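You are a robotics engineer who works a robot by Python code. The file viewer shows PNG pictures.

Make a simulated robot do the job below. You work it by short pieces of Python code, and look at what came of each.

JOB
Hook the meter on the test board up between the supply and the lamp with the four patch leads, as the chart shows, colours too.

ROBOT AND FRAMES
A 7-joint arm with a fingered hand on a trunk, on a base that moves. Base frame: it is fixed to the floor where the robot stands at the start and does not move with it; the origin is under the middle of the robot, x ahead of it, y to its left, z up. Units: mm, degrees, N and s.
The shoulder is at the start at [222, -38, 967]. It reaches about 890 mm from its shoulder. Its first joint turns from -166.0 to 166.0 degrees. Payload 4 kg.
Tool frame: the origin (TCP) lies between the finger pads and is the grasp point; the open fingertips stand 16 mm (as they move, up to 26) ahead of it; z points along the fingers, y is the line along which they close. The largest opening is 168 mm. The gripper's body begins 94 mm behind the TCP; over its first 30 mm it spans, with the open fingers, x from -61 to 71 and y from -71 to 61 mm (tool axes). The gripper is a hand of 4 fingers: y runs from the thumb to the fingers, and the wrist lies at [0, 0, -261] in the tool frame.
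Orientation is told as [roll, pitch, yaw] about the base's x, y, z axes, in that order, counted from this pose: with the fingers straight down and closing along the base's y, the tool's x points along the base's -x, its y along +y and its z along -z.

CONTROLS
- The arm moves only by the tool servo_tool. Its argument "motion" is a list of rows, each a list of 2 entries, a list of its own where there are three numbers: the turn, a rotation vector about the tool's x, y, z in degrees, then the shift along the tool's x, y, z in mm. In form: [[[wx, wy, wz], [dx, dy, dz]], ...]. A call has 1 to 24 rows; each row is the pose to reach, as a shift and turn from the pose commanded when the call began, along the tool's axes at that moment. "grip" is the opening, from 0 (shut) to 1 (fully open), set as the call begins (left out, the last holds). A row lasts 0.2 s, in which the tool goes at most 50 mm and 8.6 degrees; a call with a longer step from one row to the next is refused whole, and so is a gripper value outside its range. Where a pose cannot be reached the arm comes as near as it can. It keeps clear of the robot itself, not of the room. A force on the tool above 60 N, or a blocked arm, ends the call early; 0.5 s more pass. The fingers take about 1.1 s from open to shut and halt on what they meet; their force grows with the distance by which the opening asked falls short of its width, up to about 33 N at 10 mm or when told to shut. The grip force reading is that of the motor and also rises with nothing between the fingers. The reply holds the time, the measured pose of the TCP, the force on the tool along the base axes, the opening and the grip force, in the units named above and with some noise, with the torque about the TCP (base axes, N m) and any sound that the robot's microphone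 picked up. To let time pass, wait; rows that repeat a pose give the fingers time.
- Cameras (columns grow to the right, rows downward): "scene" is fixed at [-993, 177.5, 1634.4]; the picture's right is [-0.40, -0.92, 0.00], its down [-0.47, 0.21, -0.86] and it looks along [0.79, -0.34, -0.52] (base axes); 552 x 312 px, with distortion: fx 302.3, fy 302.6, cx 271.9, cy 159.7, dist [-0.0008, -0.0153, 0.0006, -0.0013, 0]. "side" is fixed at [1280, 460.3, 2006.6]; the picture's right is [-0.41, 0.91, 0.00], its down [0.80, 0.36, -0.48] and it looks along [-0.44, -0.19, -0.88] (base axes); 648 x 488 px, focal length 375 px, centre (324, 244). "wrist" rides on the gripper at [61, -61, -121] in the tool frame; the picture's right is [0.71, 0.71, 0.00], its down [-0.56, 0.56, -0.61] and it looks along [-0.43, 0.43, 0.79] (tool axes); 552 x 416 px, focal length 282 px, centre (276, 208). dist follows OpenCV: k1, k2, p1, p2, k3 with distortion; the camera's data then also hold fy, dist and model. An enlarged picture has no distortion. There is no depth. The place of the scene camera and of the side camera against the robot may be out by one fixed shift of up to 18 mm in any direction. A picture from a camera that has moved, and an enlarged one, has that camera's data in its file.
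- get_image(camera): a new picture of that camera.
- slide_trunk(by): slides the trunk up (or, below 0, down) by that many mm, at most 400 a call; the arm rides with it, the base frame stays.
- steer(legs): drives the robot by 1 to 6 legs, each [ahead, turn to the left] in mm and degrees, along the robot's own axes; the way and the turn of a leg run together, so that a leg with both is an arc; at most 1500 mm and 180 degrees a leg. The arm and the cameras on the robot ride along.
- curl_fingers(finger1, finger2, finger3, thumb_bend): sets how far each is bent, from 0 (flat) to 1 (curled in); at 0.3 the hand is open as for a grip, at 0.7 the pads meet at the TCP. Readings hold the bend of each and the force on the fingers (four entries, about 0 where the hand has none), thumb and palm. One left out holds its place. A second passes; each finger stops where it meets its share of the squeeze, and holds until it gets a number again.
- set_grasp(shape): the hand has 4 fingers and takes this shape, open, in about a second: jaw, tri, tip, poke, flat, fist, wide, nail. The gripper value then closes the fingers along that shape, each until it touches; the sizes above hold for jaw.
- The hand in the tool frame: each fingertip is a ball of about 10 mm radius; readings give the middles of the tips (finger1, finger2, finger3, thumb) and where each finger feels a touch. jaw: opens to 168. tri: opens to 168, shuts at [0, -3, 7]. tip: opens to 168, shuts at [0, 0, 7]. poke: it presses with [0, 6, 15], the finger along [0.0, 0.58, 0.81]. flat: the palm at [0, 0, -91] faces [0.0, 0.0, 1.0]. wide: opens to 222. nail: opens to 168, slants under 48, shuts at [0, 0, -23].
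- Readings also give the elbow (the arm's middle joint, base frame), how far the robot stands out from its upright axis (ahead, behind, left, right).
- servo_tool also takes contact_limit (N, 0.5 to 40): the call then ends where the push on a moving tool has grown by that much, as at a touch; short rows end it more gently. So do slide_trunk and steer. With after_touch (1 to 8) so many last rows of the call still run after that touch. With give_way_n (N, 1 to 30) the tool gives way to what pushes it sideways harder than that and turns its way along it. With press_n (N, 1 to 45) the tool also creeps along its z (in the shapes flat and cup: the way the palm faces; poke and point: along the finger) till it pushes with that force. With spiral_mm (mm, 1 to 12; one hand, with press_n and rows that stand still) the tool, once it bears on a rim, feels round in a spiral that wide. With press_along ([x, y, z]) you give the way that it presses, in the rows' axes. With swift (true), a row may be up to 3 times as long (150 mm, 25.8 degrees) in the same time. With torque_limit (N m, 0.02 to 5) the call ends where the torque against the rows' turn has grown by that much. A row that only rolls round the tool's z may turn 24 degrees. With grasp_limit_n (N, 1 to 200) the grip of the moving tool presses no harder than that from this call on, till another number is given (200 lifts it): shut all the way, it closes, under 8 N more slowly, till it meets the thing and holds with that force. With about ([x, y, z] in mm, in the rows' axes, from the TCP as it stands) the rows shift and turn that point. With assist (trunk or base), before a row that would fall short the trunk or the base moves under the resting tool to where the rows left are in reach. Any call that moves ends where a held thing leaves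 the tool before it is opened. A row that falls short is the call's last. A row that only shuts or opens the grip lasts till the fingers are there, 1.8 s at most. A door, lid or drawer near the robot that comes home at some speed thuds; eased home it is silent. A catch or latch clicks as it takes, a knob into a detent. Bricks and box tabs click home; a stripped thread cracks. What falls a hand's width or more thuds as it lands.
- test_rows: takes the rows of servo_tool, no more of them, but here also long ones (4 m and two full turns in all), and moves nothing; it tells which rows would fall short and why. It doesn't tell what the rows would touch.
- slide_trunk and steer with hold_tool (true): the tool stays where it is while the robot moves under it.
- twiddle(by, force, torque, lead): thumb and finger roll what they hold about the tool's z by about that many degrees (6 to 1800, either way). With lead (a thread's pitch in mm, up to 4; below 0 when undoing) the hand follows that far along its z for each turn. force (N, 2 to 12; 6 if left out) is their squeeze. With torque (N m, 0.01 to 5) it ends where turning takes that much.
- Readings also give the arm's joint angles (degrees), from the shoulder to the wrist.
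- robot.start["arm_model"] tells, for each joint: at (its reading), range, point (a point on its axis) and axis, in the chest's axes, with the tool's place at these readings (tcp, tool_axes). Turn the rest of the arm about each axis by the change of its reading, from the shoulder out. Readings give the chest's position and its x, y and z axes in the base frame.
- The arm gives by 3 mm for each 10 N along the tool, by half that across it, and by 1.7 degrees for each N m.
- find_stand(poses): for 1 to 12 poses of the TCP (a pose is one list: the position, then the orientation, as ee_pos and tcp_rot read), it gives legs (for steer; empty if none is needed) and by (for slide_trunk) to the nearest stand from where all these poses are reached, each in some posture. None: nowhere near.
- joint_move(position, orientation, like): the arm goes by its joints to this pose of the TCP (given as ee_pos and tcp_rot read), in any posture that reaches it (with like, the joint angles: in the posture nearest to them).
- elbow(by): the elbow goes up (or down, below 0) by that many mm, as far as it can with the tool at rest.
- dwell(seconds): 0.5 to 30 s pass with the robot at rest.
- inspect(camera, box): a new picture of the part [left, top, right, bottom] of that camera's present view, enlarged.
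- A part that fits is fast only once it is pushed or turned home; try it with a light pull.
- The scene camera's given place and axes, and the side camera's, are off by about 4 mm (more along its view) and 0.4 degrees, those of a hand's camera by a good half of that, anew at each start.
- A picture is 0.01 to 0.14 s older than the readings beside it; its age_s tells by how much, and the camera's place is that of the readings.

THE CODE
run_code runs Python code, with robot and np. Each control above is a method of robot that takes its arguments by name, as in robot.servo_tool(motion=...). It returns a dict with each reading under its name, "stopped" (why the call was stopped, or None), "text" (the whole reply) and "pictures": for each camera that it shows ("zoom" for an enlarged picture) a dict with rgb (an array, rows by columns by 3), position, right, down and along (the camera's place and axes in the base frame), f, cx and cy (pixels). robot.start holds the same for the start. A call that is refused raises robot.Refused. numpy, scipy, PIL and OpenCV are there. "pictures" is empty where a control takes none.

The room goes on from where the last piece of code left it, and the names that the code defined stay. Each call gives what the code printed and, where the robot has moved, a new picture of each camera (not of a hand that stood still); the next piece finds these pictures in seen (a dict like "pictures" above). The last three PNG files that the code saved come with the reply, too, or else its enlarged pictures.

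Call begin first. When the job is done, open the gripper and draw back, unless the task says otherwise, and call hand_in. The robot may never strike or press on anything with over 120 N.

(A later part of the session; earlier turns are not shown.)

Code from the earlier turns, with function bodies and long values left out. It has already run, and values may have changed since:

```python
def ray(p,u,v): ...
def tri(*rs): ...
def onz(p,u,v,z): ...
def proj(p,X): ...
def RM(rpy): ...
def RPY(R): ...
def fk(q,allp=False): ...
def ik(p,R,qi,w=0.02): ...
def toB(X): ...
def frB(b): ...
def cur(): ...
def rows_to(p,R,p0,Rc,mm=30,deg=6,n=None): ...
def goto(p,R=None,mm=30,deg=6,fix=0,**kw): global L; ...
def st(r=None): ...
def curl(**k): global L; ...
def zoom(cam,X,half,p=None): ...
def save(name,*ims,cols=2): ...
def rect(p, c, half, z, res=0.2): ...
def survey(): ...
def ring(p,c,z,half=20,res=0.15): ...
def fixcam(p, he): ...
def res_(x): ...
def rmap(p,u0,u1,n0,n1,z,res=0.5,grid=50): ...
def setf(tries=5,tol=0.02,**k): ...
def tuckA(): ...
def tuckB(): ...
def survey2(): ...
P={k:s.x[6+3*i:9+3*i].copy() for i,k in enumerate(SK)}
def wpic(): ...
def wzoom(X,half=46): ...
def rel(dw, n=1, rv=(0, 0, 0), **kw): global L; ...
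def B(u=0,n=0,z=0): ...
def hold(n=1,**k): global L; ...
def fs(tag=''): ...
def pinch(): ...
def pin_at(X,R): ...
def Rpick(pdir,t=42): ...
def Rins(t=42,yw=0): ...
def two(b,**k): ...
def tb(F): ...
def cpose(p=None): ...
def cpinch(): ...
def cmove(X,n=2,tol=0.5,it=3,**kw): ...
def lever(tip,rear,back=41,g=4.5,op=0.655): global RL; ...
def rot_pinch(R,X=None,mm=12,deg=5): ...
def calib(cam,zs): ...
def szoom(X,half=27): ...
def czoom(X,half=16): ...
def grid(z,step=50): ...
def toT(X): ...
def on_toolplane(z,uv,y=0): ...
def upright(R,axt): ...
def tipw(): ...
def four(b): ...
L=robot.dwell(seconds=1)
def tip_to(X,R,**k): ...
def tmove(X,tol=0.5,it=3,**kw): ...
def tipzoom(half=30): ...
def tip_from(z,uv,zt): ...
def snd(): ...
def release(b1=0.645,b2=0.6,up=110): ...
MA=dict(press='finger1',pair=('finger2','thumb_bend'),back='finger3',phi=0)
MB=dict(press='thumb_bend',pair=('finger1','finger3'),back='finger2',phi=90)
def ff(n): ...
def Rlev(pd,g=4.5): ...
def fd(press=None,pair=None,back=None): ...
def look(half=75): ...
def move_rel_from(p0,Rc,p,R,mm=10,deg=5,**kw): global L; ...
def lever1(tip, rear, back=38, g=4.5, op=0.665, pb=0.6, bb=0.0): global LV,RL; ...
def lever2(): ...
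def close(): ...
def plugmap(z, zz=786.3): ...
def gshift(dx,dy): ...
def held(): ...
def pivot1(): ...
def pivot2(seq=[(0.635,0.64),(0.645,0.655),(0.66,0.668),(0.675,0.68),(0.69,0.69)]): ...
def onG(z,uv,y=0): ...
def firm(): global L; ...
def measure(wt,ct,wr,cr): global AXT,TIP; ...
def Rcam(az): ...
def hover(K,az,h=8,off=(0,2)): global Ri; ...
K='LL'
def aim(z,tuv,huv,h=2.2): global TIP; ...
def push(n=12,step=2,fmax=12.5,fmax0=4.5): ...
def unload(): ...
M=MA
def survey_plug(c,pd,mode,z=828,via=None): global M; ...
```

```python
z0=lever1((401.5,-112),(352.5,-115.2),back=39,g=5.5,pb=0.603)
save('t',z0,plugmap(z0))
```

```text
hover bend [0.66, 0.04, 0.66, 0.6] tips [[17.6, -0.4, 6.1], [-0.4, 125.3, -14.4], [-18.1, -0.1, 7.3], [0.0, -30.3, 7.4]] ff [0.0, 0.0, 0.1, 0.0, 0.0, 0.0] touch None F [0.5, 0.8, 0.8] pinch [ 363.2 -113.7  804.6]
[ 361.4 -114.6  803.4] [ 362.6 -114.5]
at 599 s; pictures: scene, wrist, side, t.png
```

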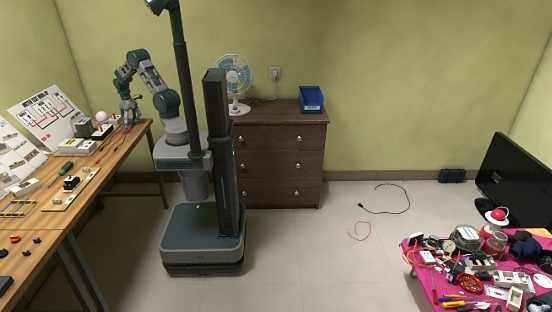

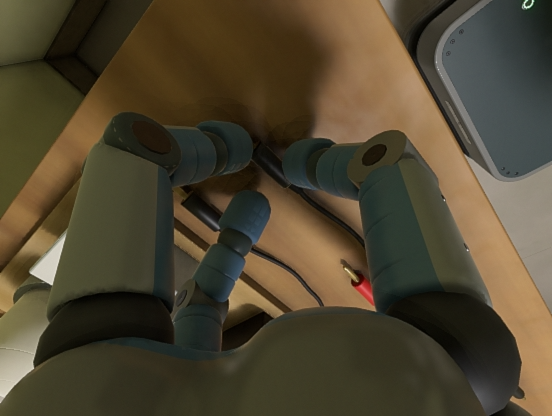

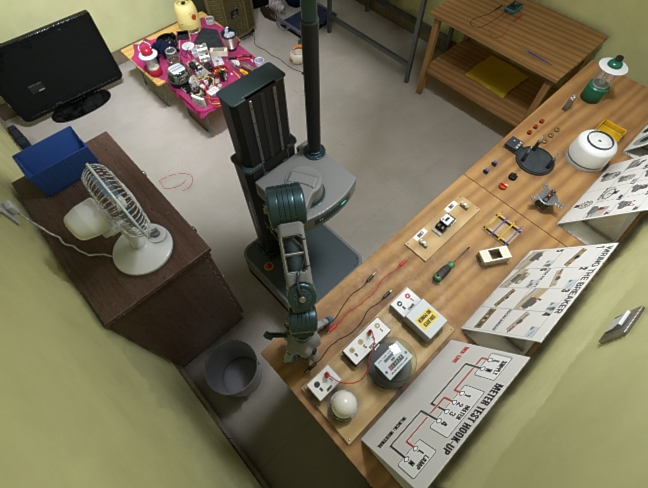

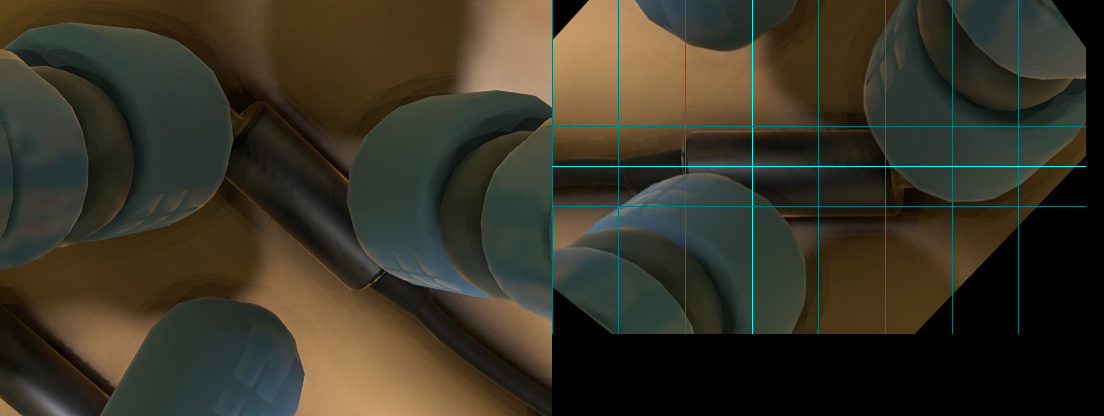

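```python
gshift(0.5,-1.0)
z1=lever2();z2=close()
ims=[z1,z2]
if held():
    rel(B(0,0,14),4);fs()
    if held():
        rot_pinch(Rlev(-50,0),frB([372,-135,812]));curl(**fd(pair=0.697));fs()
save('t',*ims,look(70),czoom(pinch()+B(-30,0,0),20))
```

```text
low bend [0.66, 0.04, 0.66, 0.6] tips [[17.6, -0.4, 6.1], [-0.4, 125.3, -14.4], [-18.1, -0.1, 7.3], [0.0, -30.3, 7.4]] ff [0.0, 0.0, 0.0, 0.1, 0.2, 0.0] touch None F [0.4, 0.0, -0.6] pinch [ 363.7 -114.   794.9]
down bend [0.66, 0.04, 0.66, 0.6] tips [[17.6, -0.4, 6.1], [-0.4, 125.3, -14.4], [-18.1, -0.1, 7.3], [-0.3, -31.0, 7.2]] ff [0.1, 0.0, 0.0, 0.1, 2.9, 0.1] touch [None, None, None, [0.1, -32.8, 17.0]] F [1.1, -0.8, 2.4] pinch [ 362.4 -113.6  791.1]
[ 364.3 -115.1  791. ]
0.678 bend [0.67, 0.04, 0.67, 0.59] tips [[16.2, 0.2, 7.1], [-0.4, 125.3, -14.4], [-16.0, -0.6, 7.3], [0.2, -31.4, 5.8]] ff [0.0, 0.0, 0.0, 0.0, 1.7, 0.0] touch [None, None, None, [-0.3, -31.7, 17.5]] F [0.09, -0.34, 2.29] pinch [ 363.7 -113.8  791.6]
0.695 bend [0.67, 0.04, 0.68, 0.59] tips [[14.0, 0.6, 8.2], [-0.4, 125.3, -14.4], [-14.6, 0.0, 8.0], [0.0, -30.1, 4.3]] ff [2.9, 0.1, 4.2, 0.1, 0.0, 0.0] touch [[8.8, 0.4, 10.9], None, [-9.9, 3.0, 12.5], None] F [0.61, -0.01, 2.8] pinch [ 364.2 -112.9  792.3]
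up3 bend [0.69, 0.04, 0.67, 0.6] tips [[11.6, -0.5, 6.7], [-0.4, 125.3, -14.4], [-15.0, 0.1, 8.7], [-0.5, -30.3, 6.6]] ff [2.7, 0.0, 2.8, 0.0, 0.0, 0.0] touch [[5.1, 0.4, 8.6], None, [-7.1, -0.5, 9.1], None] F [-0.9, -0.8, 0.4] pinch [ 364.2 -113.8  793.7]
 bend [0.69, 0.04, 0.67, 0.6] tips [[11.6, -0.5, 6.7], [-0.4, 125.3, -14.4], [-15.0, 0.1, 8.7], [-0.5, -30.3, 6.6]] ff [2.8, 0.1, 2.9, 0.0, 0.1, 0.0] touch [[4.0, 0.4, 9.0], None, [-7.5, 0.0, 8.9], None] F [0.2, -0.1, 0.3] pinch [ 363.9 -113.2  808.6]
 bend [0.68, 0.04, 0.68, 0.6] tips [[13.3, 0.5, 6.9], [-0.4, 125.3, -14.4], [-12.7, 0.0, 7.6], [-0.5, -30.3, 6.6]] ff [3.2, 0.0, 3.2, 0.0, 0.1, 0.1] touch [[6.1, -0.1, 7.9], None, [-6.1, -0.1, 8.1], None] F [0.11, -0.3, -0.09] pinch [ 371.7 -136.4  812.5]
at 613 s; pictures: scene, wrist, side, t.png
```

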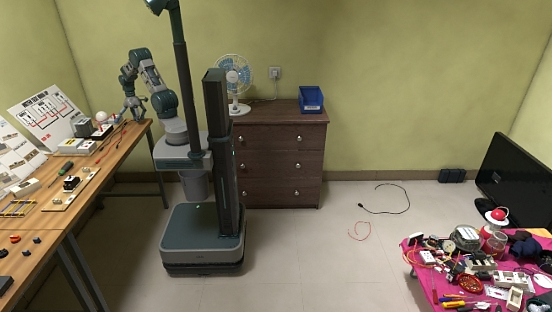

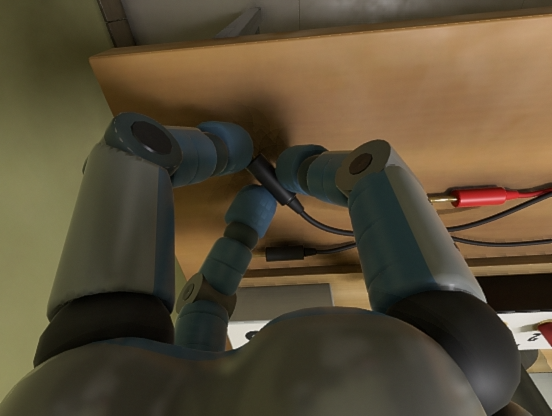

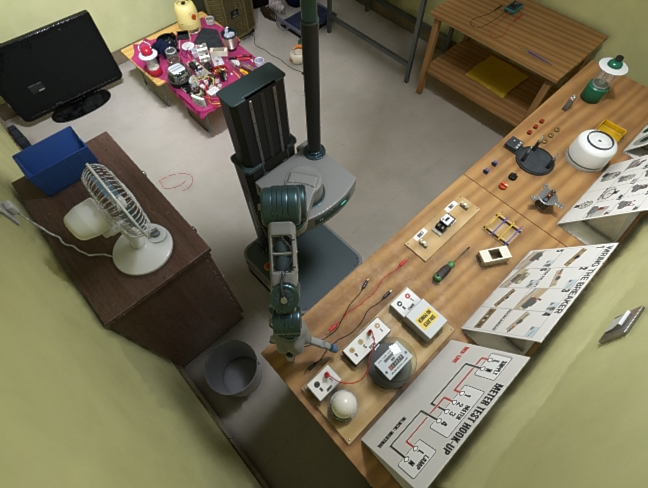

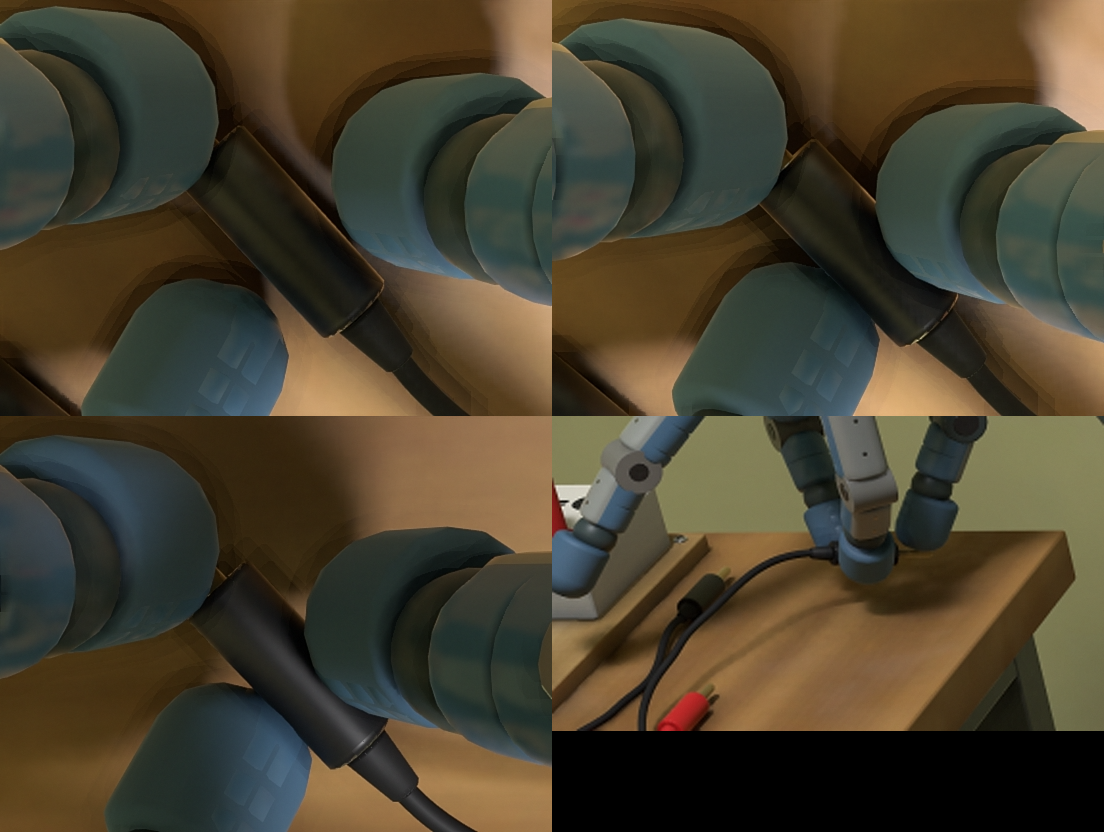

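```python
setf(**fd(back=0.38),tol=0.02)
rot_pinch(Rlev(-65,0),frB([365,-140,814]));fs()
ims=[]
for b in [0.613,0.626]:
    curl(**fd(press=b));fs(b)
ims.append(look())
if held():
    for b in [0.53,0.60]: setf(**fd(back=b),tol=0.015,tries=3)
    fs();ims.append(look())
save('t',*ims,czoom(pinch(),14))
```

```text
bend [0.68, 0.35, 0.68, 0.6] tips [[12.8, -0.5, 7.7], [0.1, 82.7, 6.9], [-13.7, 0.2, 8.8], [-0.5, -30.3, 6.6]] ff [3.6, 0.0, 3.5, 0.1, 0.2, 0.1] touch [[4.8, 0.2, 8.1], None, [-5.9, 0.3, 8.2], None] F [-0.7, -0.5, -1.1] pinch [ 363.6 -139.6  812.7]
0.613 bend [0.68, 0.38, 0.68, 0.61] tips [[12.8, -0.5, 7.7], [0.9, 78.2, 6.4], [-13.2, -0.2, 7.7], [0.4, -29.0, 7.1]] ff [3.5, 0.0, 3.5, 0.0, 0.0, 0.1] touch [[5.7, 0.4, 7.2], None, [-6.1, -0.2, 7.2], None] F [0.1, -0.19, -0.17] pinch [ 363.6 -139.6  812.7]
0.626 bend [0.68, 0.38, 0.68, 0.62] tips [[12.8, -0.5, 7.7], [0.5, 76.7, 6.7], [-13.2, -0.2, 7.7], [-0.2, -24.3, 6.6]] ff [3.4, 0.0, 3.4, 0.1, 1.0, 0.1] touch [[5.6, -0.2, 8.4], None, [-5.6, 0.1, 7.8], [0.5, -19.8, 12.5]] F [0.11, 0.08, -0.09] pinch [ 363.5 -139.5  812.7]
 bend [0.68, 0.59, 0.68, 0.61] tips [[13.0, -0.4, 6.9], [-0.8, 32.8, 8.4], [-14.0, 0.5, 6.2], [0.1, -27.1, 5.2]] ff [3.0, 0.0, 2.9, 0.0, 0.1, 0.1] touch [[6.1, 1.6, 8.3], None, [-5.7, -0.4, 8.0], None] F [0.07, -0.25, 0.17] pinch [ 363.5 -139.5  812.7]
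at 624 s; pictures: scene, wrist, side, t.png
```

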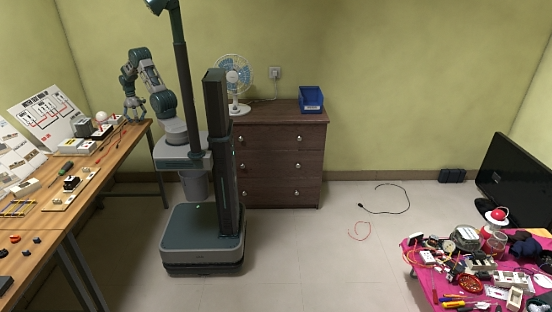

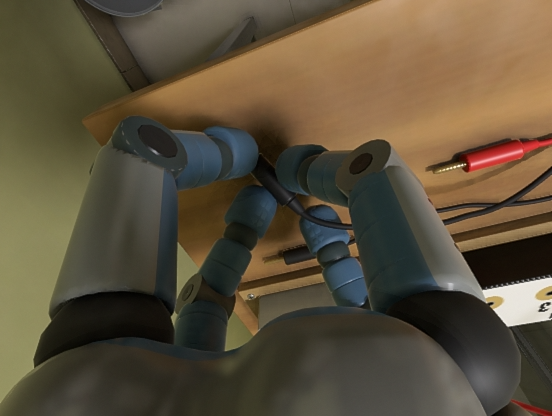

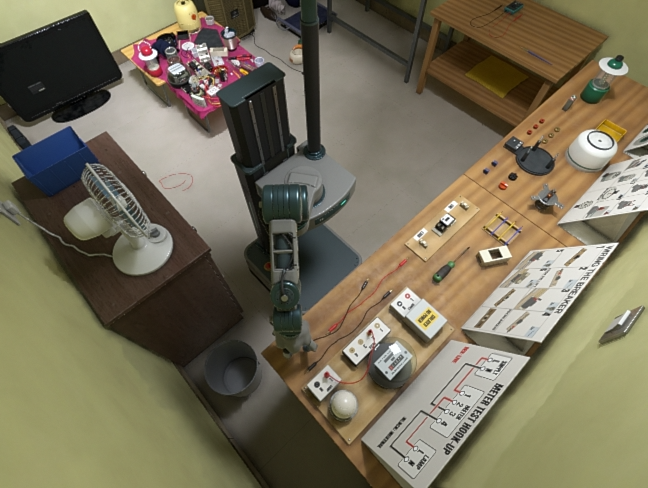

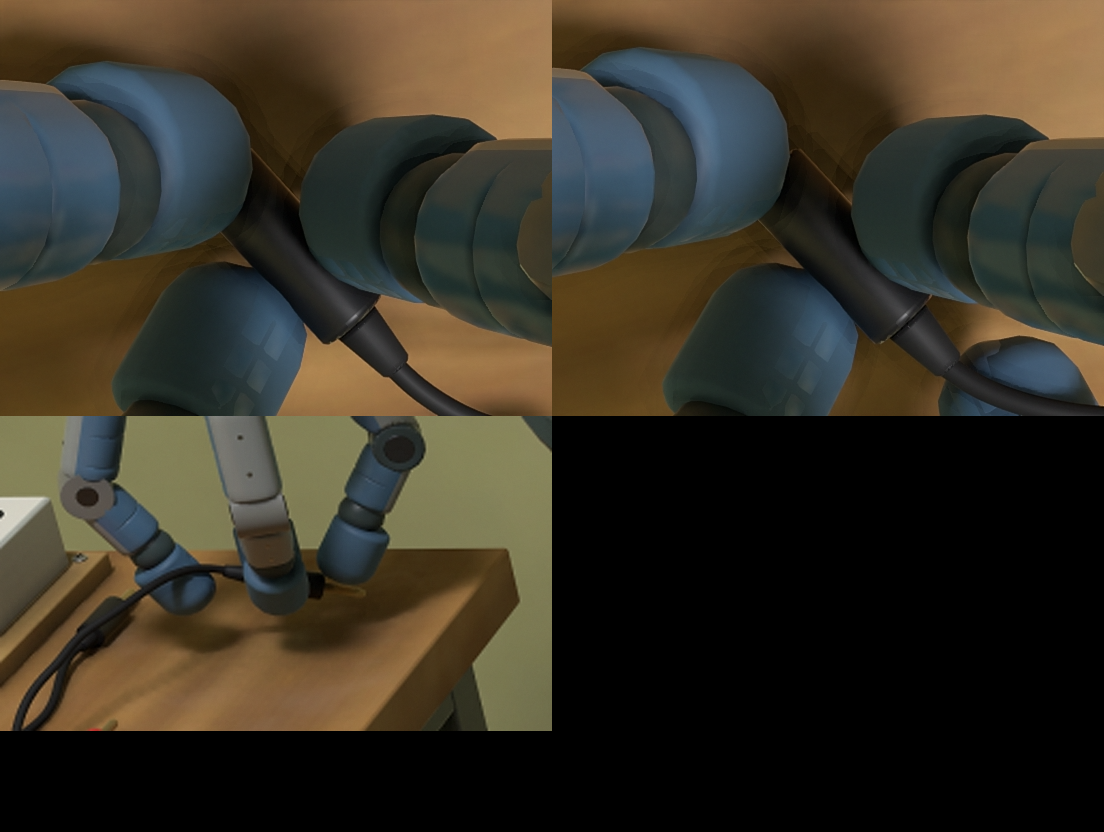

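```python
def swing(seq):
    ims=[]
    for k,b in seq:
        if k=='both': curl(**fd(press=b[0],back=b[1]))
        else: curl(**fd(**{k:b}))
        fs((k,b));ims.append(look(65))
        if not held(): break
    return ims
rel(B(0,0,11),3)
ims=swing([('back',0.62),('press',0.63),('back',0.638),('back',0.655),('press',0.642)])
save('t',*ims,czoom(pinch(),12),cols=3)
```

```text
('back', 0.62) bend [0.67, 0.61, 0.68, 0.61] tips [[13.7, -0.4, 7.7], [0.4, 28.8, 6.5], [-13.2, -0.5, 7.9], [0.1, -27.1, 5.2]] ff [3.4, 0.0, 3.3, 0.1, 0.0, 0.1] touch [[6.5, 1.5, 9.3], None, [-5.3, 0.5, 9.2], None] F [-0.14, 0.03, 0.19] pinch [ 365.1 -139.8  824.1]
('press', 0.63) bend [0.68, 0.61, 0.68, 0.63] tips [[13.2, -0.3, 8.4], [-0.5, 28.2, 6.4], [-13.8, 0.6, 6.9], [-0.1, -23.8, 6.5]] ff [3.3, 0.1, 3.2, 0.1, 0.0, 0.0] touch [[6.5, 1.9, 7.4], None, [-5.5, 0.3, 8.3], None] F [-0.26, -0.07, 0.03] pinch [ 365.2 -139.8  824.1]
('back', 0.638) bend [0.68, 0.62, 0.68, 0.63] tips [[13.4, -1.3, 8.4], [0.0, 26.4, 7.2], [-13.0, 0.3, 6.9], [-0.1, -23.8, 6.5]] ff [3.2, 0.0, 2.9, 0.0, 0.0, 0.1] touch [[5.6, 1.7, 8.2], None, [-5.7, 0.6, 8.8], None] F [0.18, 0.32, -0.08] pinch [ 365.2 -139.8  824.1]
('back', 0.655) bend [0.68, 0.64, 0.68, 0.63] tips [[13.4, -1.3, 8.4], [0.3, 22.0, 7.2], [-13.0, 0.3, 6.9], [-0.1, -23.8, 6.5]] ff [3.5, 0.6, 3.0, 0.0, 0.1, 0.1] touch [[7.0, 3.0, 8.5], [2.8, 16.1, 0.1], [-5.8, 0.5, 8.7], None] F [-0.18, 0.07, -0.09] pinch [ 365.2 -139.8  824.1]
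('press', 0.642) bend [0.68, 0.64, 0.68, 0.63] tips [[13.4, -1.3, 8.4], [-0.1, 20.9, 6.7], [-13.1, 0.0, 8.3], [0.0, -21.3, 6.2]] ff [3.7, 1.6, 2.8, 0.0, 0.0, 0.0] touch [[7.3, 2.7, 8.0], [0.7, 14.8, 4.3], [-6.2, 0.6, 9.5], None] F [-0.06, 0.09, -0.1] pinch [ 365.2 -139.8  824.1]
at 631 s; pictures: scene, wrist, side, t.png
```

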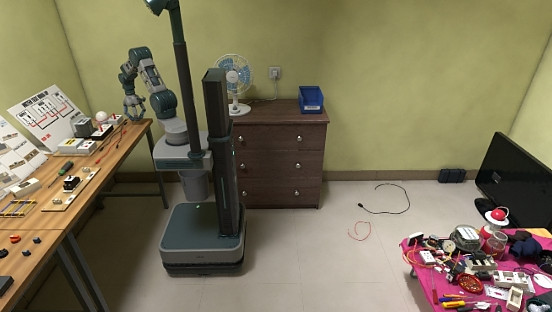

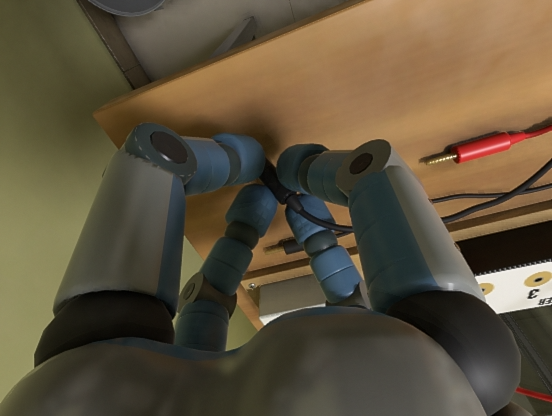

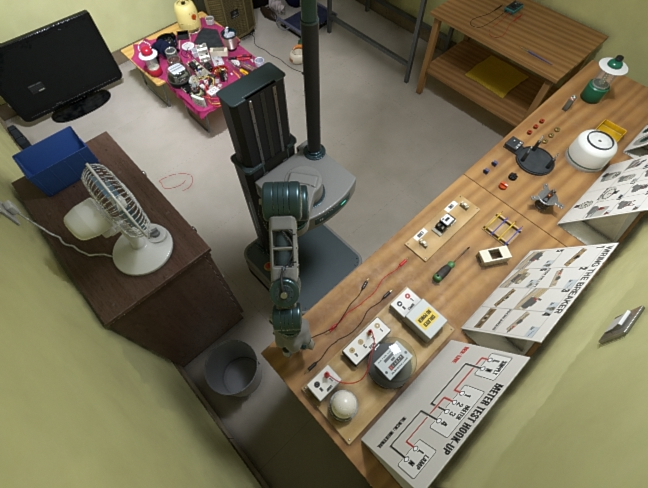

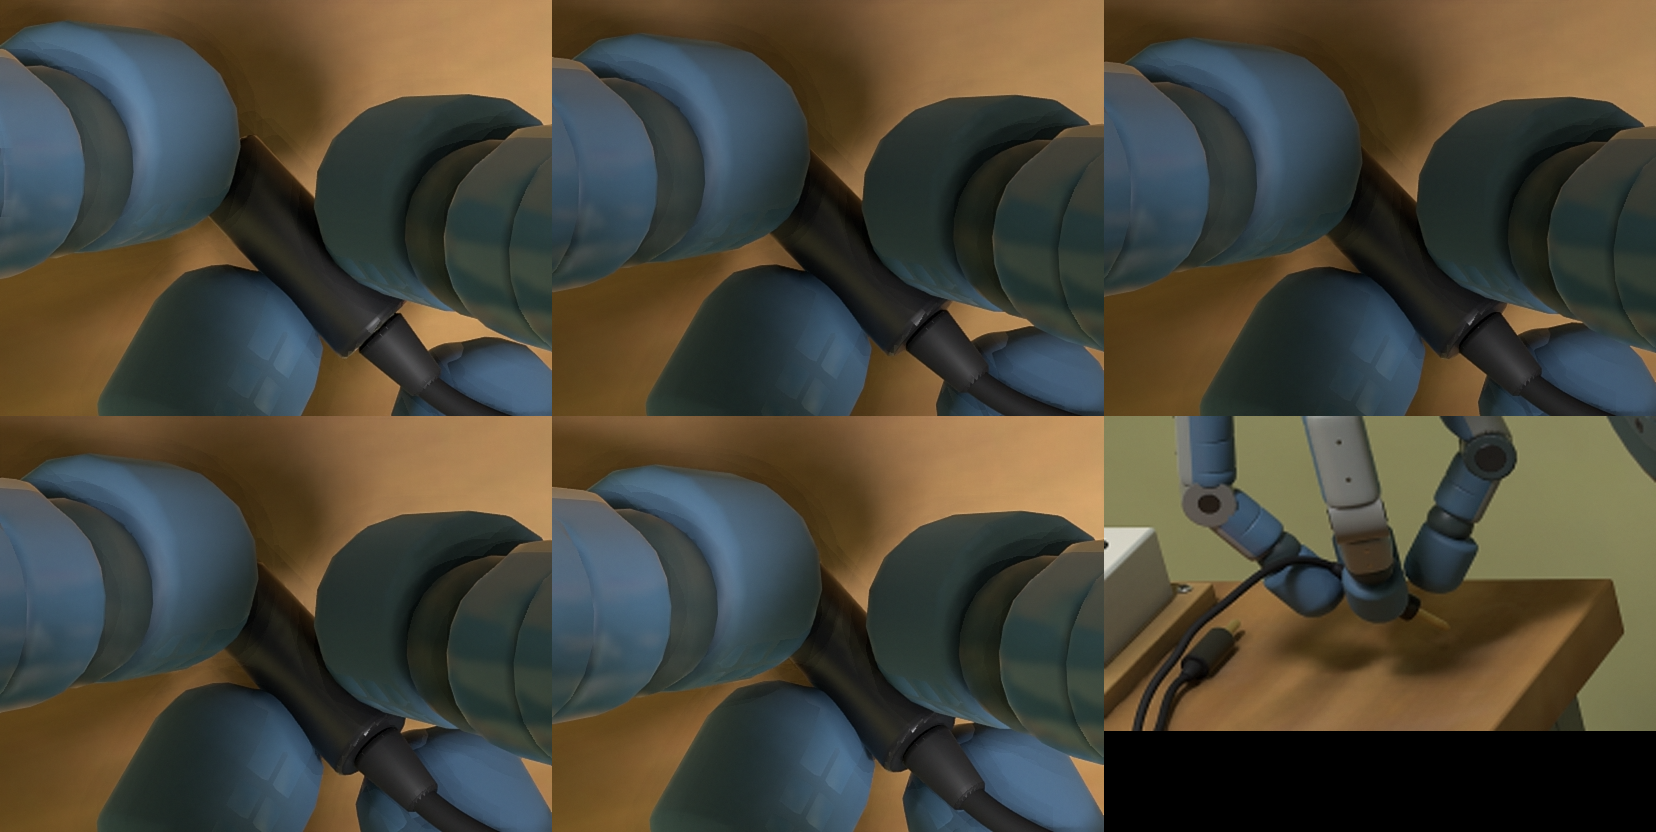

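```python
ims=swing([('both',(0.655,0.662)),('both',(0.667,0.67)),('both',(0.678,0.679)),('both',(0.688,0.688)),('both',(0.695,0.695))])
save('t',*ims,czoom(pinch(),12),cols=3)
```

```text
('both', (0.655, 0.662)) bend [0.68, 0.65, 0.68, 0.64] tips [[13.4, -1.3, 8.4], [0.3, 20.0, 7.4], [-13.9, 0.0, 7.5], [0.8, -20.5, 6.3]] ff [4.1, 3.0, 2.7, 0.0, 0.0, 0.0] touch [[6.6, 3.2, 7.4], [1.4, 12.1, 6.8], [-5.8, -0.8, 8.2], None] F [0.13, -0.09, 0.26] pinch [ 365.2 -139.8  824.1]
('both', (0.667, 0.67)) bend [0.67, 0.65, 0.68, 0.65] tips [[13.4, -1.3, 8.4], [0.3, 20.0, 7.4], [-13.9, 0.0, 7.5], [-0.2, -17.8, 5.5]] ff [3.8, 2.9, 2.9, 0.1, 0.1, 0.0] touch [[7.2, 3.5, 8.1], [1.0, 11.6, 6.6], [-5.2, 0.2, 9.5], None] F [0.07, 0.16, -0.13] pinch [ 365.2 -139.8  824.1]
('both', (0.678, 0.679)) bend [0.68, 0.65, 0.68, 0.66] tips [[13.4, -1.3, 8.4], [-0.8, 19.0, 8.0], [-13.9, 0.0, 7.5], [-0.3, -15.2, 6.3]] ff [3.8, 2.9, 2.3, 0.1, 0.0, 0.0] touch [[7.1, 2.4, 7.6], [-0.3, 12.6, 7.5], [-5.7, -0.2, 10.6], None] F [-0.27, -0.22, -0.19] pinch [ 365.2 -139.8  824.1]
('both', (0.688, 0.688)) bend [0.67, 0.64, 0.68, 0.69] tips [[13.4, -1.3, 8.4], [0.5, 20.2, 9.5], [-12.2, -0.2, 6.9], [-0.1, -14.1, 7.8]] ff [3.1, 2.1, 2.6, 0.1, 1.3, 0.0] touch [[7.1, 2.8, 8.0], [1.1, 12.1, 7.9], [-5.5, 0.0, 8.7], [-2.0, -7.3, 12.1]] F [-0.32, -0.06, -0.01] pinch [ 365.2 -139.8  824.1]
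('both', (0.695, 0.695)) bend [0.68, 0.64, 0.68, 0.68] tips [[13.4, -1.3, 8.4], [0.5, 20.2, 9.5], [-12.9, 0.2, 6.7], [-0.4, -10.3, 6.5]] ff [3.8, 3.0, 3.2, 0.1, 3.3, 0.0] touch [[6.5, 2.5, 8.4], [0.3, 11.5, 9.3], [-5.1, 0.0, 9.3], [-0.3, -5.0, 9.9]] F [-0.14, -0.05, 0.07] pinch [ 365.2 -139.8  824.1]
at 636 s; pictures: scene, wrist, side, t.png
```

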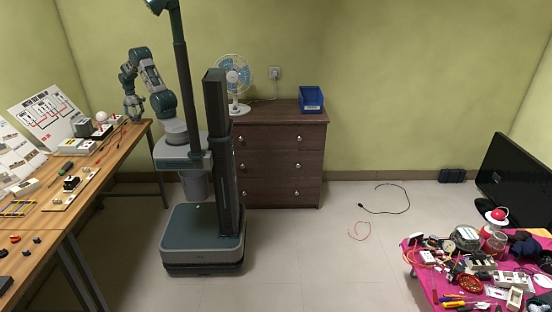

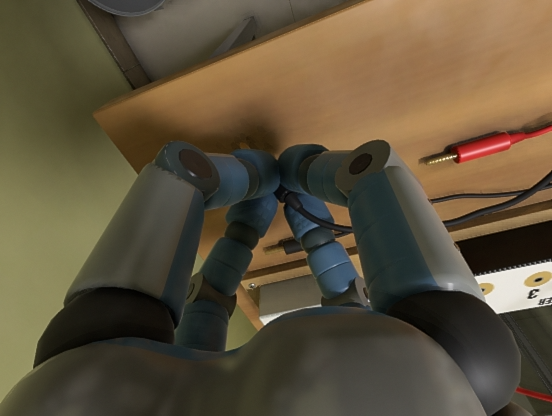

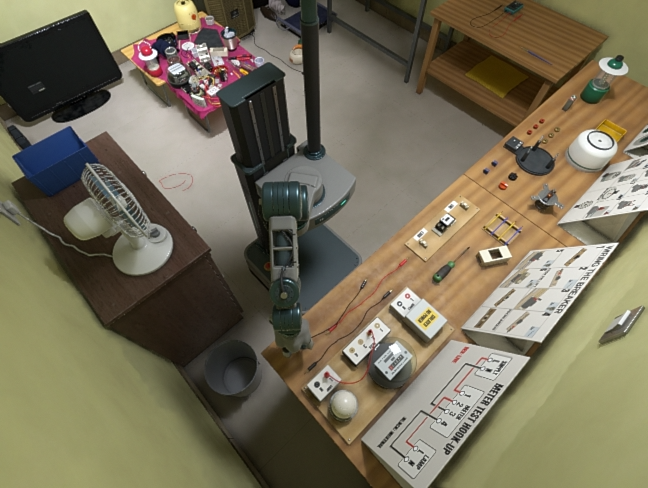

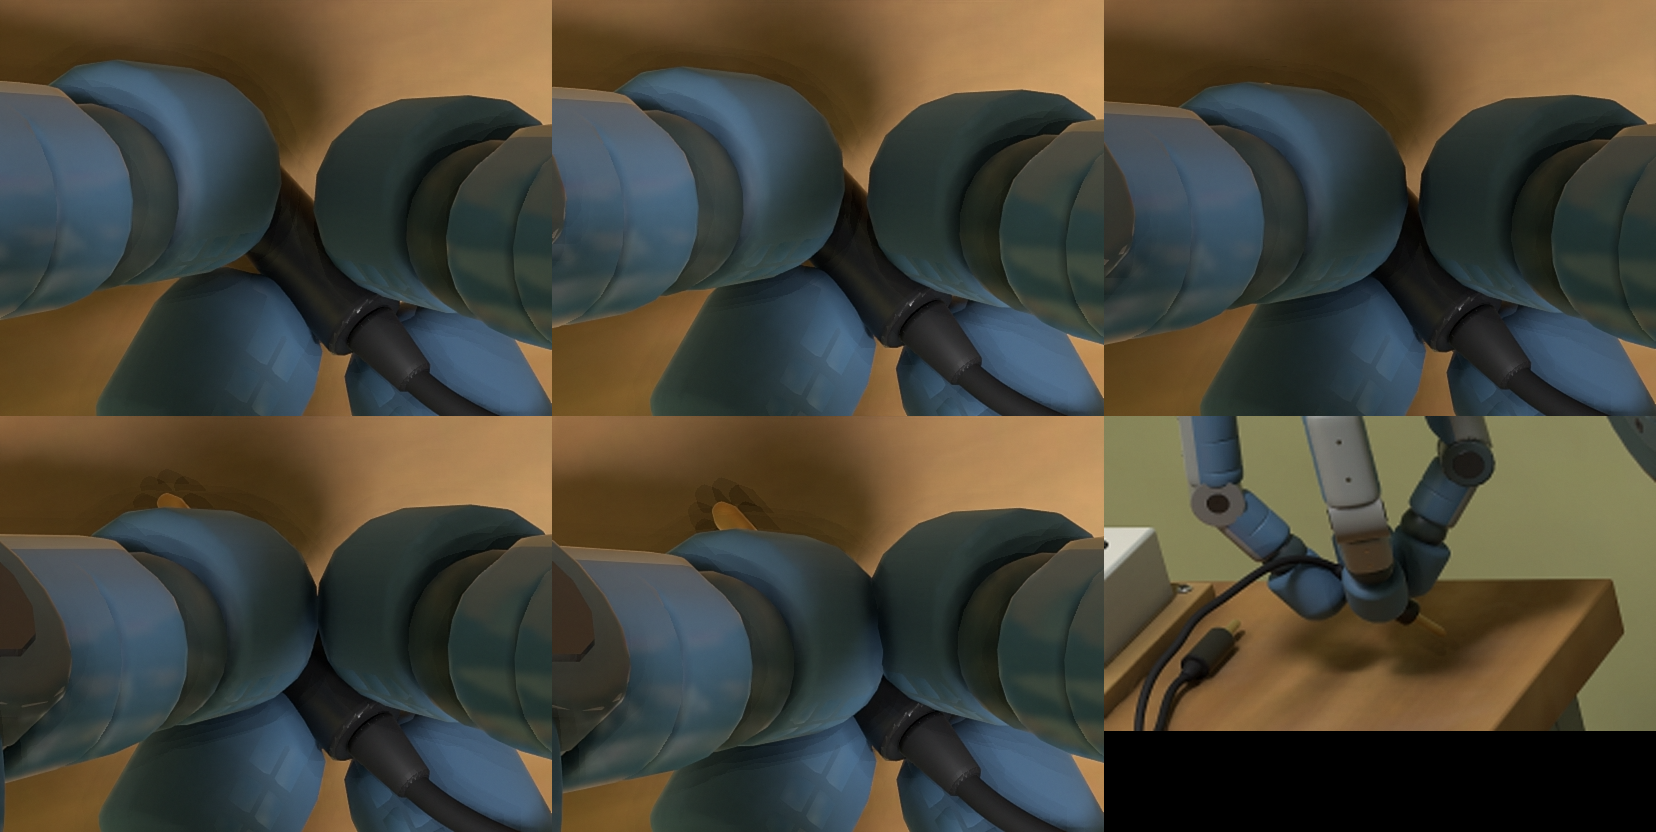

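```python
zw=look(70);zc=czoom(pinch()+B(0,0,-5),8)
save('t',zw,zc)
```

```text
at 636 s; pictures: t.png
```

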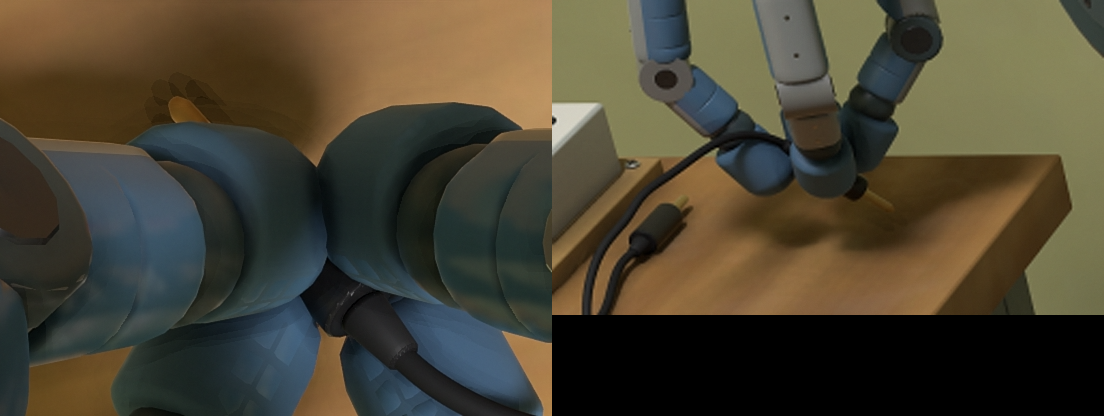

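```python
X,e=tri(ray(zw,175,102),ray(zc,340,209));TIP=toT(X);print(TIP,e)
c0=np.array([0.3,2.5,8.3]);AXT=TIP-c0;print(np.linalg.norm(AXT));AXT/=np.linalg.norm(AXT);print(AXT*100)
def seat(X,depth=6.5):
    Ru=upright(cur()[1],AXT)
    rot_pinch(Ru,frB([X[0],X[1],833]));fs();print(toB(tipw()));st()
    rel(B(0,0,783.5-tipw()[2]),3,contact_limit=4)
    zend=780.3-depth
    for i in range(14):
        rel(B(0,0,-1.3),1);hold(2)
        print(toB(tipw()),tb(np.array(L['mean force'])),L['finger forces'],L.get('touch'))
        if L['mean force'][2]>11 or tipw()[2]<zend: break
seat((360,-135))
save('t',look(70),czoom(pinch()+B(0,0,-15),14))
```

```text
[ -8.9 -22.1  41.6] [0.7, 0.7]
42.43182275659372
[-21.8 -57.9  78.6]
 bend [0.68, 0.64, 0.68, 0.68] tips [[13.4, -1.3, 8.4], [0.5, 20.2, 9.5], [-12.9, 0.2, 6.7], [0.6, -10.0, 5.0]] ff [3.7, 2.9, 3.1, 0.0, 3.0, 0.0] touch [[7.0, 1.8, 7.9], [0.1, 12.1, 9.3], [-4.9, -0.5, 9.3], [-0.2, -4.6, 8.8]] F [0.5, 0.3, 0.0] pinch [ 359.7 -136.   832.2]
[ 359.5 -134.8  790.6]
B [ 362.8 -139.   837.7] rot [36.0, 12.6, 6.1] F [0.5, 0.3, 0.0] q [66.3, 1.6, 41.7, 95.1, -54.0, 45.8, -53.1]
[ 358.6 -134.5  782.1] [-0.2  0.3  0.2] [3.6, 2.8, 3.2, 0.0, 3.1, 0.0] [[7.0, 2.2, 7.6], [-0.3, 12.2, 9.6], [-5.0, -0.4, 9.0], [-0.3, -4.7, 8.8]]
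[ 357.9 -133.7  780. ] [-0.2 -0.3  0. ] [3.7, 2.9, 3.0, 0.0, 3.1, 0.1] [[7.1, 2.3, 8.0], [-0.4, 11.5, 9.2], [-5.4, 0.0, 9.1], [-0.2, -3.2, 9.0]]
[ 358.6 -134.5  780.1] [-0.2 -0.2  0.7] [3.9, 3.2, 3.1, 0.0, 3.0, 0.0] [[7.9, 2.6, 8.2], [0.3, 11.9, 8.6], [-4.5, 0.2, 8.4], [0.6, -3.3, 8.9]]
[ 358.8 -134.7  780. ] [-0.3  0.   2.5] [4.0, 3.3, 3.3, 0.0, 3.2, 0.0] [[7.2, 2.4, 7.7], [0.9, 11.9, 8.9], [-5.1, -0.7, 9.0], [1.0, -4.0, 9.4]]
[ 358.2 -134.   779.2] [0.2 0.2 5.1] [4.1, 3.7, 3.9, 0.0, 3.3, 0.1] [[7.2, 2.3, 7.6], [0.9, 13.0, 9.9], [-5.1, -0.3, 9.2], [0.7, -4.1, 9.0]]
[ 358.2 -133.7  778.9] [0.2 0.4 7.4] [4.5, 3.8, 3.8, 0.0, 3.7, 0.1] [[6.8, 2.5, 8.1], [1.3, 12.8, 8.2], [-4.8, 0.5, 9.0], [0.9, -4.3, 8.2]]
[ 359.3 -133.5  777.6] [0.1 0.1 8.5] [5.1, 3.8, 4.0, 0.1, 4.1, 0.0] [[6.6, 1.7, 7.5], [0.8, 13.9, 8.7], [-4.9, -0.3, 9.1], [1.0, -4.0, 7.7]]
[ 359.  -133.3  776.9] [ 0.5 -0.4  7.3] [4.3, 3.0, 3.8, 0.0, 0.1, 0.1] [[7.7, 3.7, 9.3], [2.3, 14.3, 6.5], [-3.8, 0.7, 9.1], None]
[ 358.5 -133.9  773.5] [ 0.3 -0.3  4.3] [3.6, 2.3, 3.3, 0.1, 0.0, 0.0] [[7.4, 3.5, 7.7], [2.1, 15.0, 5.3], [-3.9, 1.6, 8.8], None]
at 648 s; pictures: scene, wrist, side, t.png
```

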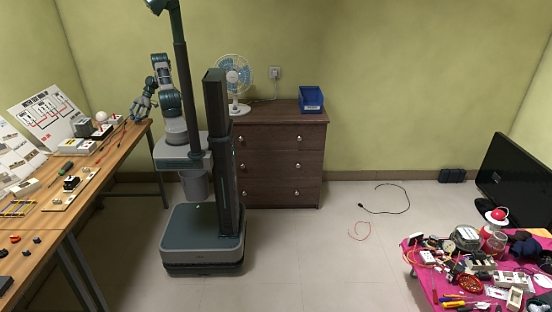

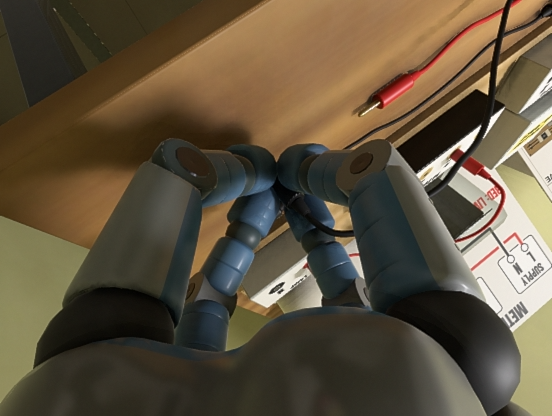

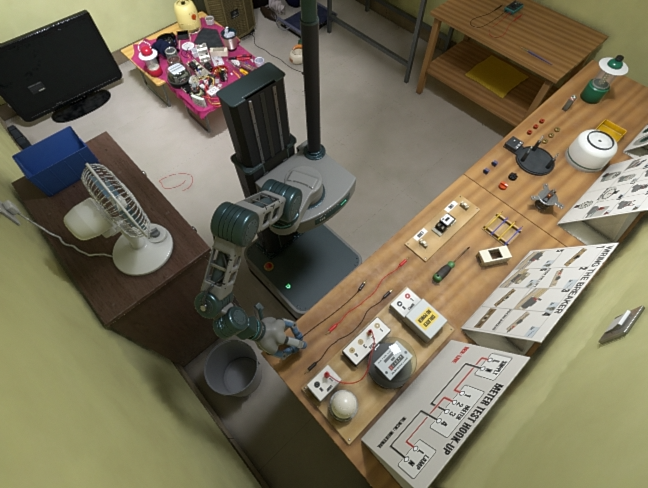

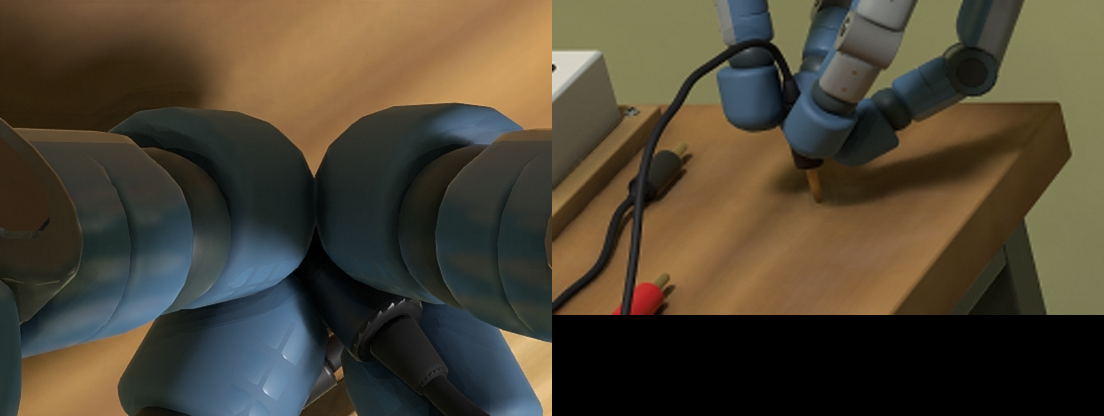

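```python
rel(B(0,0,-1.5),1);hold(2);fs()
curl(**fd(back=0.69));fs()
curl(**fd(back=0.695,press=0.69));fs()
save('t',look(70),czoom(pinch()+B(0,0,-15),10))
```

```text
bend [0.68, 0.64, 0.7, 0.68] tips [[14.1, 0.8, 7.8], [-0.5, 20.1, 8.2], [-11.4, -0.3, 5.9], [0.2, -12.0, 6.8]] ff [4.0, 2.4, 3.5, 0.0, 0.1, 0.0] touch [[7.7, 2.9, 9.1], [2.7, 15.4, 4.4], [-3.6, 0.4, 9.7], None] F [0.32, -0.19, 5.69] pinch [ 360.8 -133.8  814. ]
 bend [0.68, 0.64, 0.7, 0.69] tips [[14.1, 0.8, 7.8], [-0.5, 20.1, 8.2], [-11.4, -0.3, 5.9], [0.4, -12.5, 6.2]] ff [4.0, 2.7, 3.3, 0.0, 2.0, 0.0] touch [[7.7, 3.0, 8.1], [1.9, 14.8, 3.0], [-3.9, 0.5, 8.9], [0.1, -4.4, 9.9]] F [0.15, -0.42, 5.21] pinch [ 360.9 -133.8  813.8]
 bend [0.68, 0.64, 0.69, 0.69] tips [[14.1, 0.8, 7.8], [-0.5, 20.1, 8.2], [-10.9, 0.5, 6.3], [0.5, -12.5, 7.5]] ff [3.5, 2.8, 2.4, 0.0, 1.8, 0.0] touch [[8.6, 3.5, 8.6], [2.5, 15.5, 3.7], [-4.0, -0.6, 9.3], [0.2, -5.2, 11.0]] F [0.0, -0.93, 4.93] pinch [ 360.9 -134.   813.7]
at 651 s; pictures: scene, wrist, side, t.png
```

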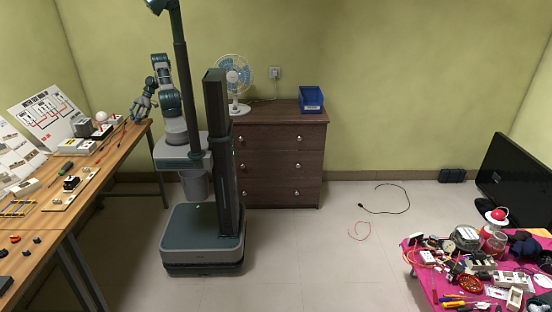

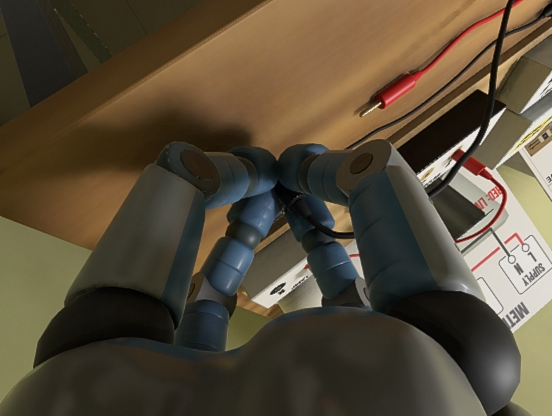

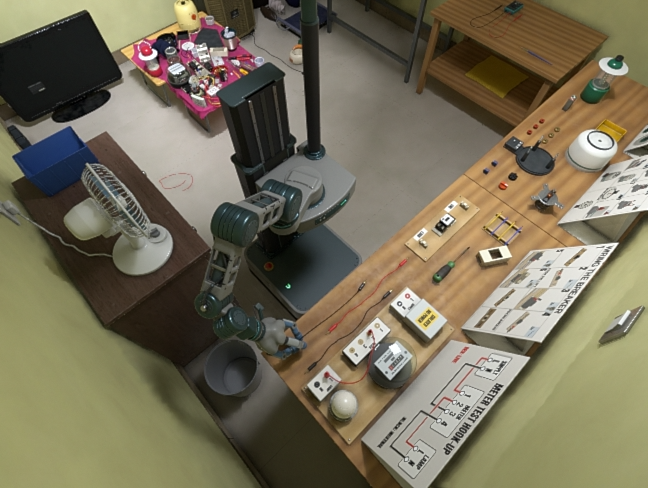

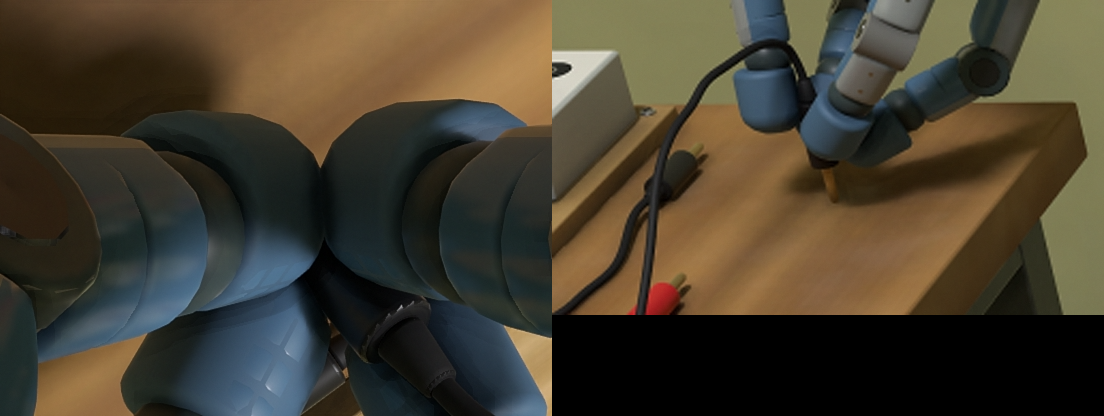

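```python
def vault(steps=4,frac=0.9):
    global L
    Rc=cur()[1];zt=Rc[:,2];v=np.cross(zt,[0,0,-1.]);tot=np.degrees(np.arcsin(np.linalg.norm(v)))*frac;v/=np.linalg.norm(v)
    ims=[]
    for i in range(steps):
        w=cur()[1].T@v*tot/steps
        L=robot.servo_tool(motion=[[list(map(float,w*k/3)),[0,0,0]] for k in (1,2,3)],about=[0.5,1.5,7.5] if M is MB else [-1.5,0.5,7.5])
        if L['stopped']: print(L['stopped'])
        four(0.695);fs(i);ims.append(czoom(pinch()+B(0,0,-15),10))
        if L['mean force'][2]<2.5: rel(B(0,0,-0.7),1)
    return ims
ims=vault(4)
save('t',*ims,look(70),cols=3)
```

```text
0 bend [0.68, 0.64, 0.69, 0.69] tips [[13.1, -0.1, 8.2], [-0.5, 20.1, 8.2], [-11.9, 0.0, 7.5], [0.5, -12.5, 7.5]] ff [4.7, 2.8, 2.4, 0.1, 0.0, 0.0] touch [[7.1, 3.2, 8.4], [2.4, 13.1, 5.6], [-4.1, 1.0, 9.2], None] F [-0.39, -0.12, 2.8] pinch [ 359.7 -135.7  814.4]
1 bend [0.68, 0.65, 0.68, 0.69] tips [[14.1, 0.4, 7.5], [0.6, 18.9, 9.2], [-13.2, -0.3, 7.2], [0.0, -11.1, 6.6]] ff [2.6, 2.0, 0.3, 0.0, 0.1, 0.0] touch [[6.9, 1.7, 7.9], [2.0, 12.1, 7.0], [-5.6, 0.2, 8.4], None] F [0.04, 0.22, 2.83] pinch [ 359.4 -135.7  813.4]
2 bend [0.68, 0.65, 0.68, 0.69] tips [[12.6, -0.2, 7.9], [0.5, 18.6, 8.3], [-11.9, 0.2, 7.7], [0.0, -11.1, 6.6]] ff [4.5, 3.2, 2.7, 0.1, 0.0, 0.1] touch [[7.5, 2.9, 8.1], [1.7, 11.0, 8.6], [-4.7, 0.7, 7.6], None] F [-0.46, 0.03, 1.55] pinch [ 361.  -134.7  815.3]
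3 bend [0.67, 0.66, 0.69, 0.69] tips [[14.5, 0.3, 7.9], [-0.1, 16.3, 8.6], [-11.1, -1.0, 7.1], [0.3, -12.2, 6.0]] ff [1.8, 3.0, 1.6, 0.1, 1.4, 0.1] touch [[7.9, 2.1, 7.5], [2.2, 9.4, 7.1], [-4.7, 1.4, 6.9], [-0.3, -3.7, 6.3]] F [-0.58, 0.58, 2.69] pinch [ 360.5 -132.6  814.7]
at 660 s; pictures: scene, wrist, side, t.png
```

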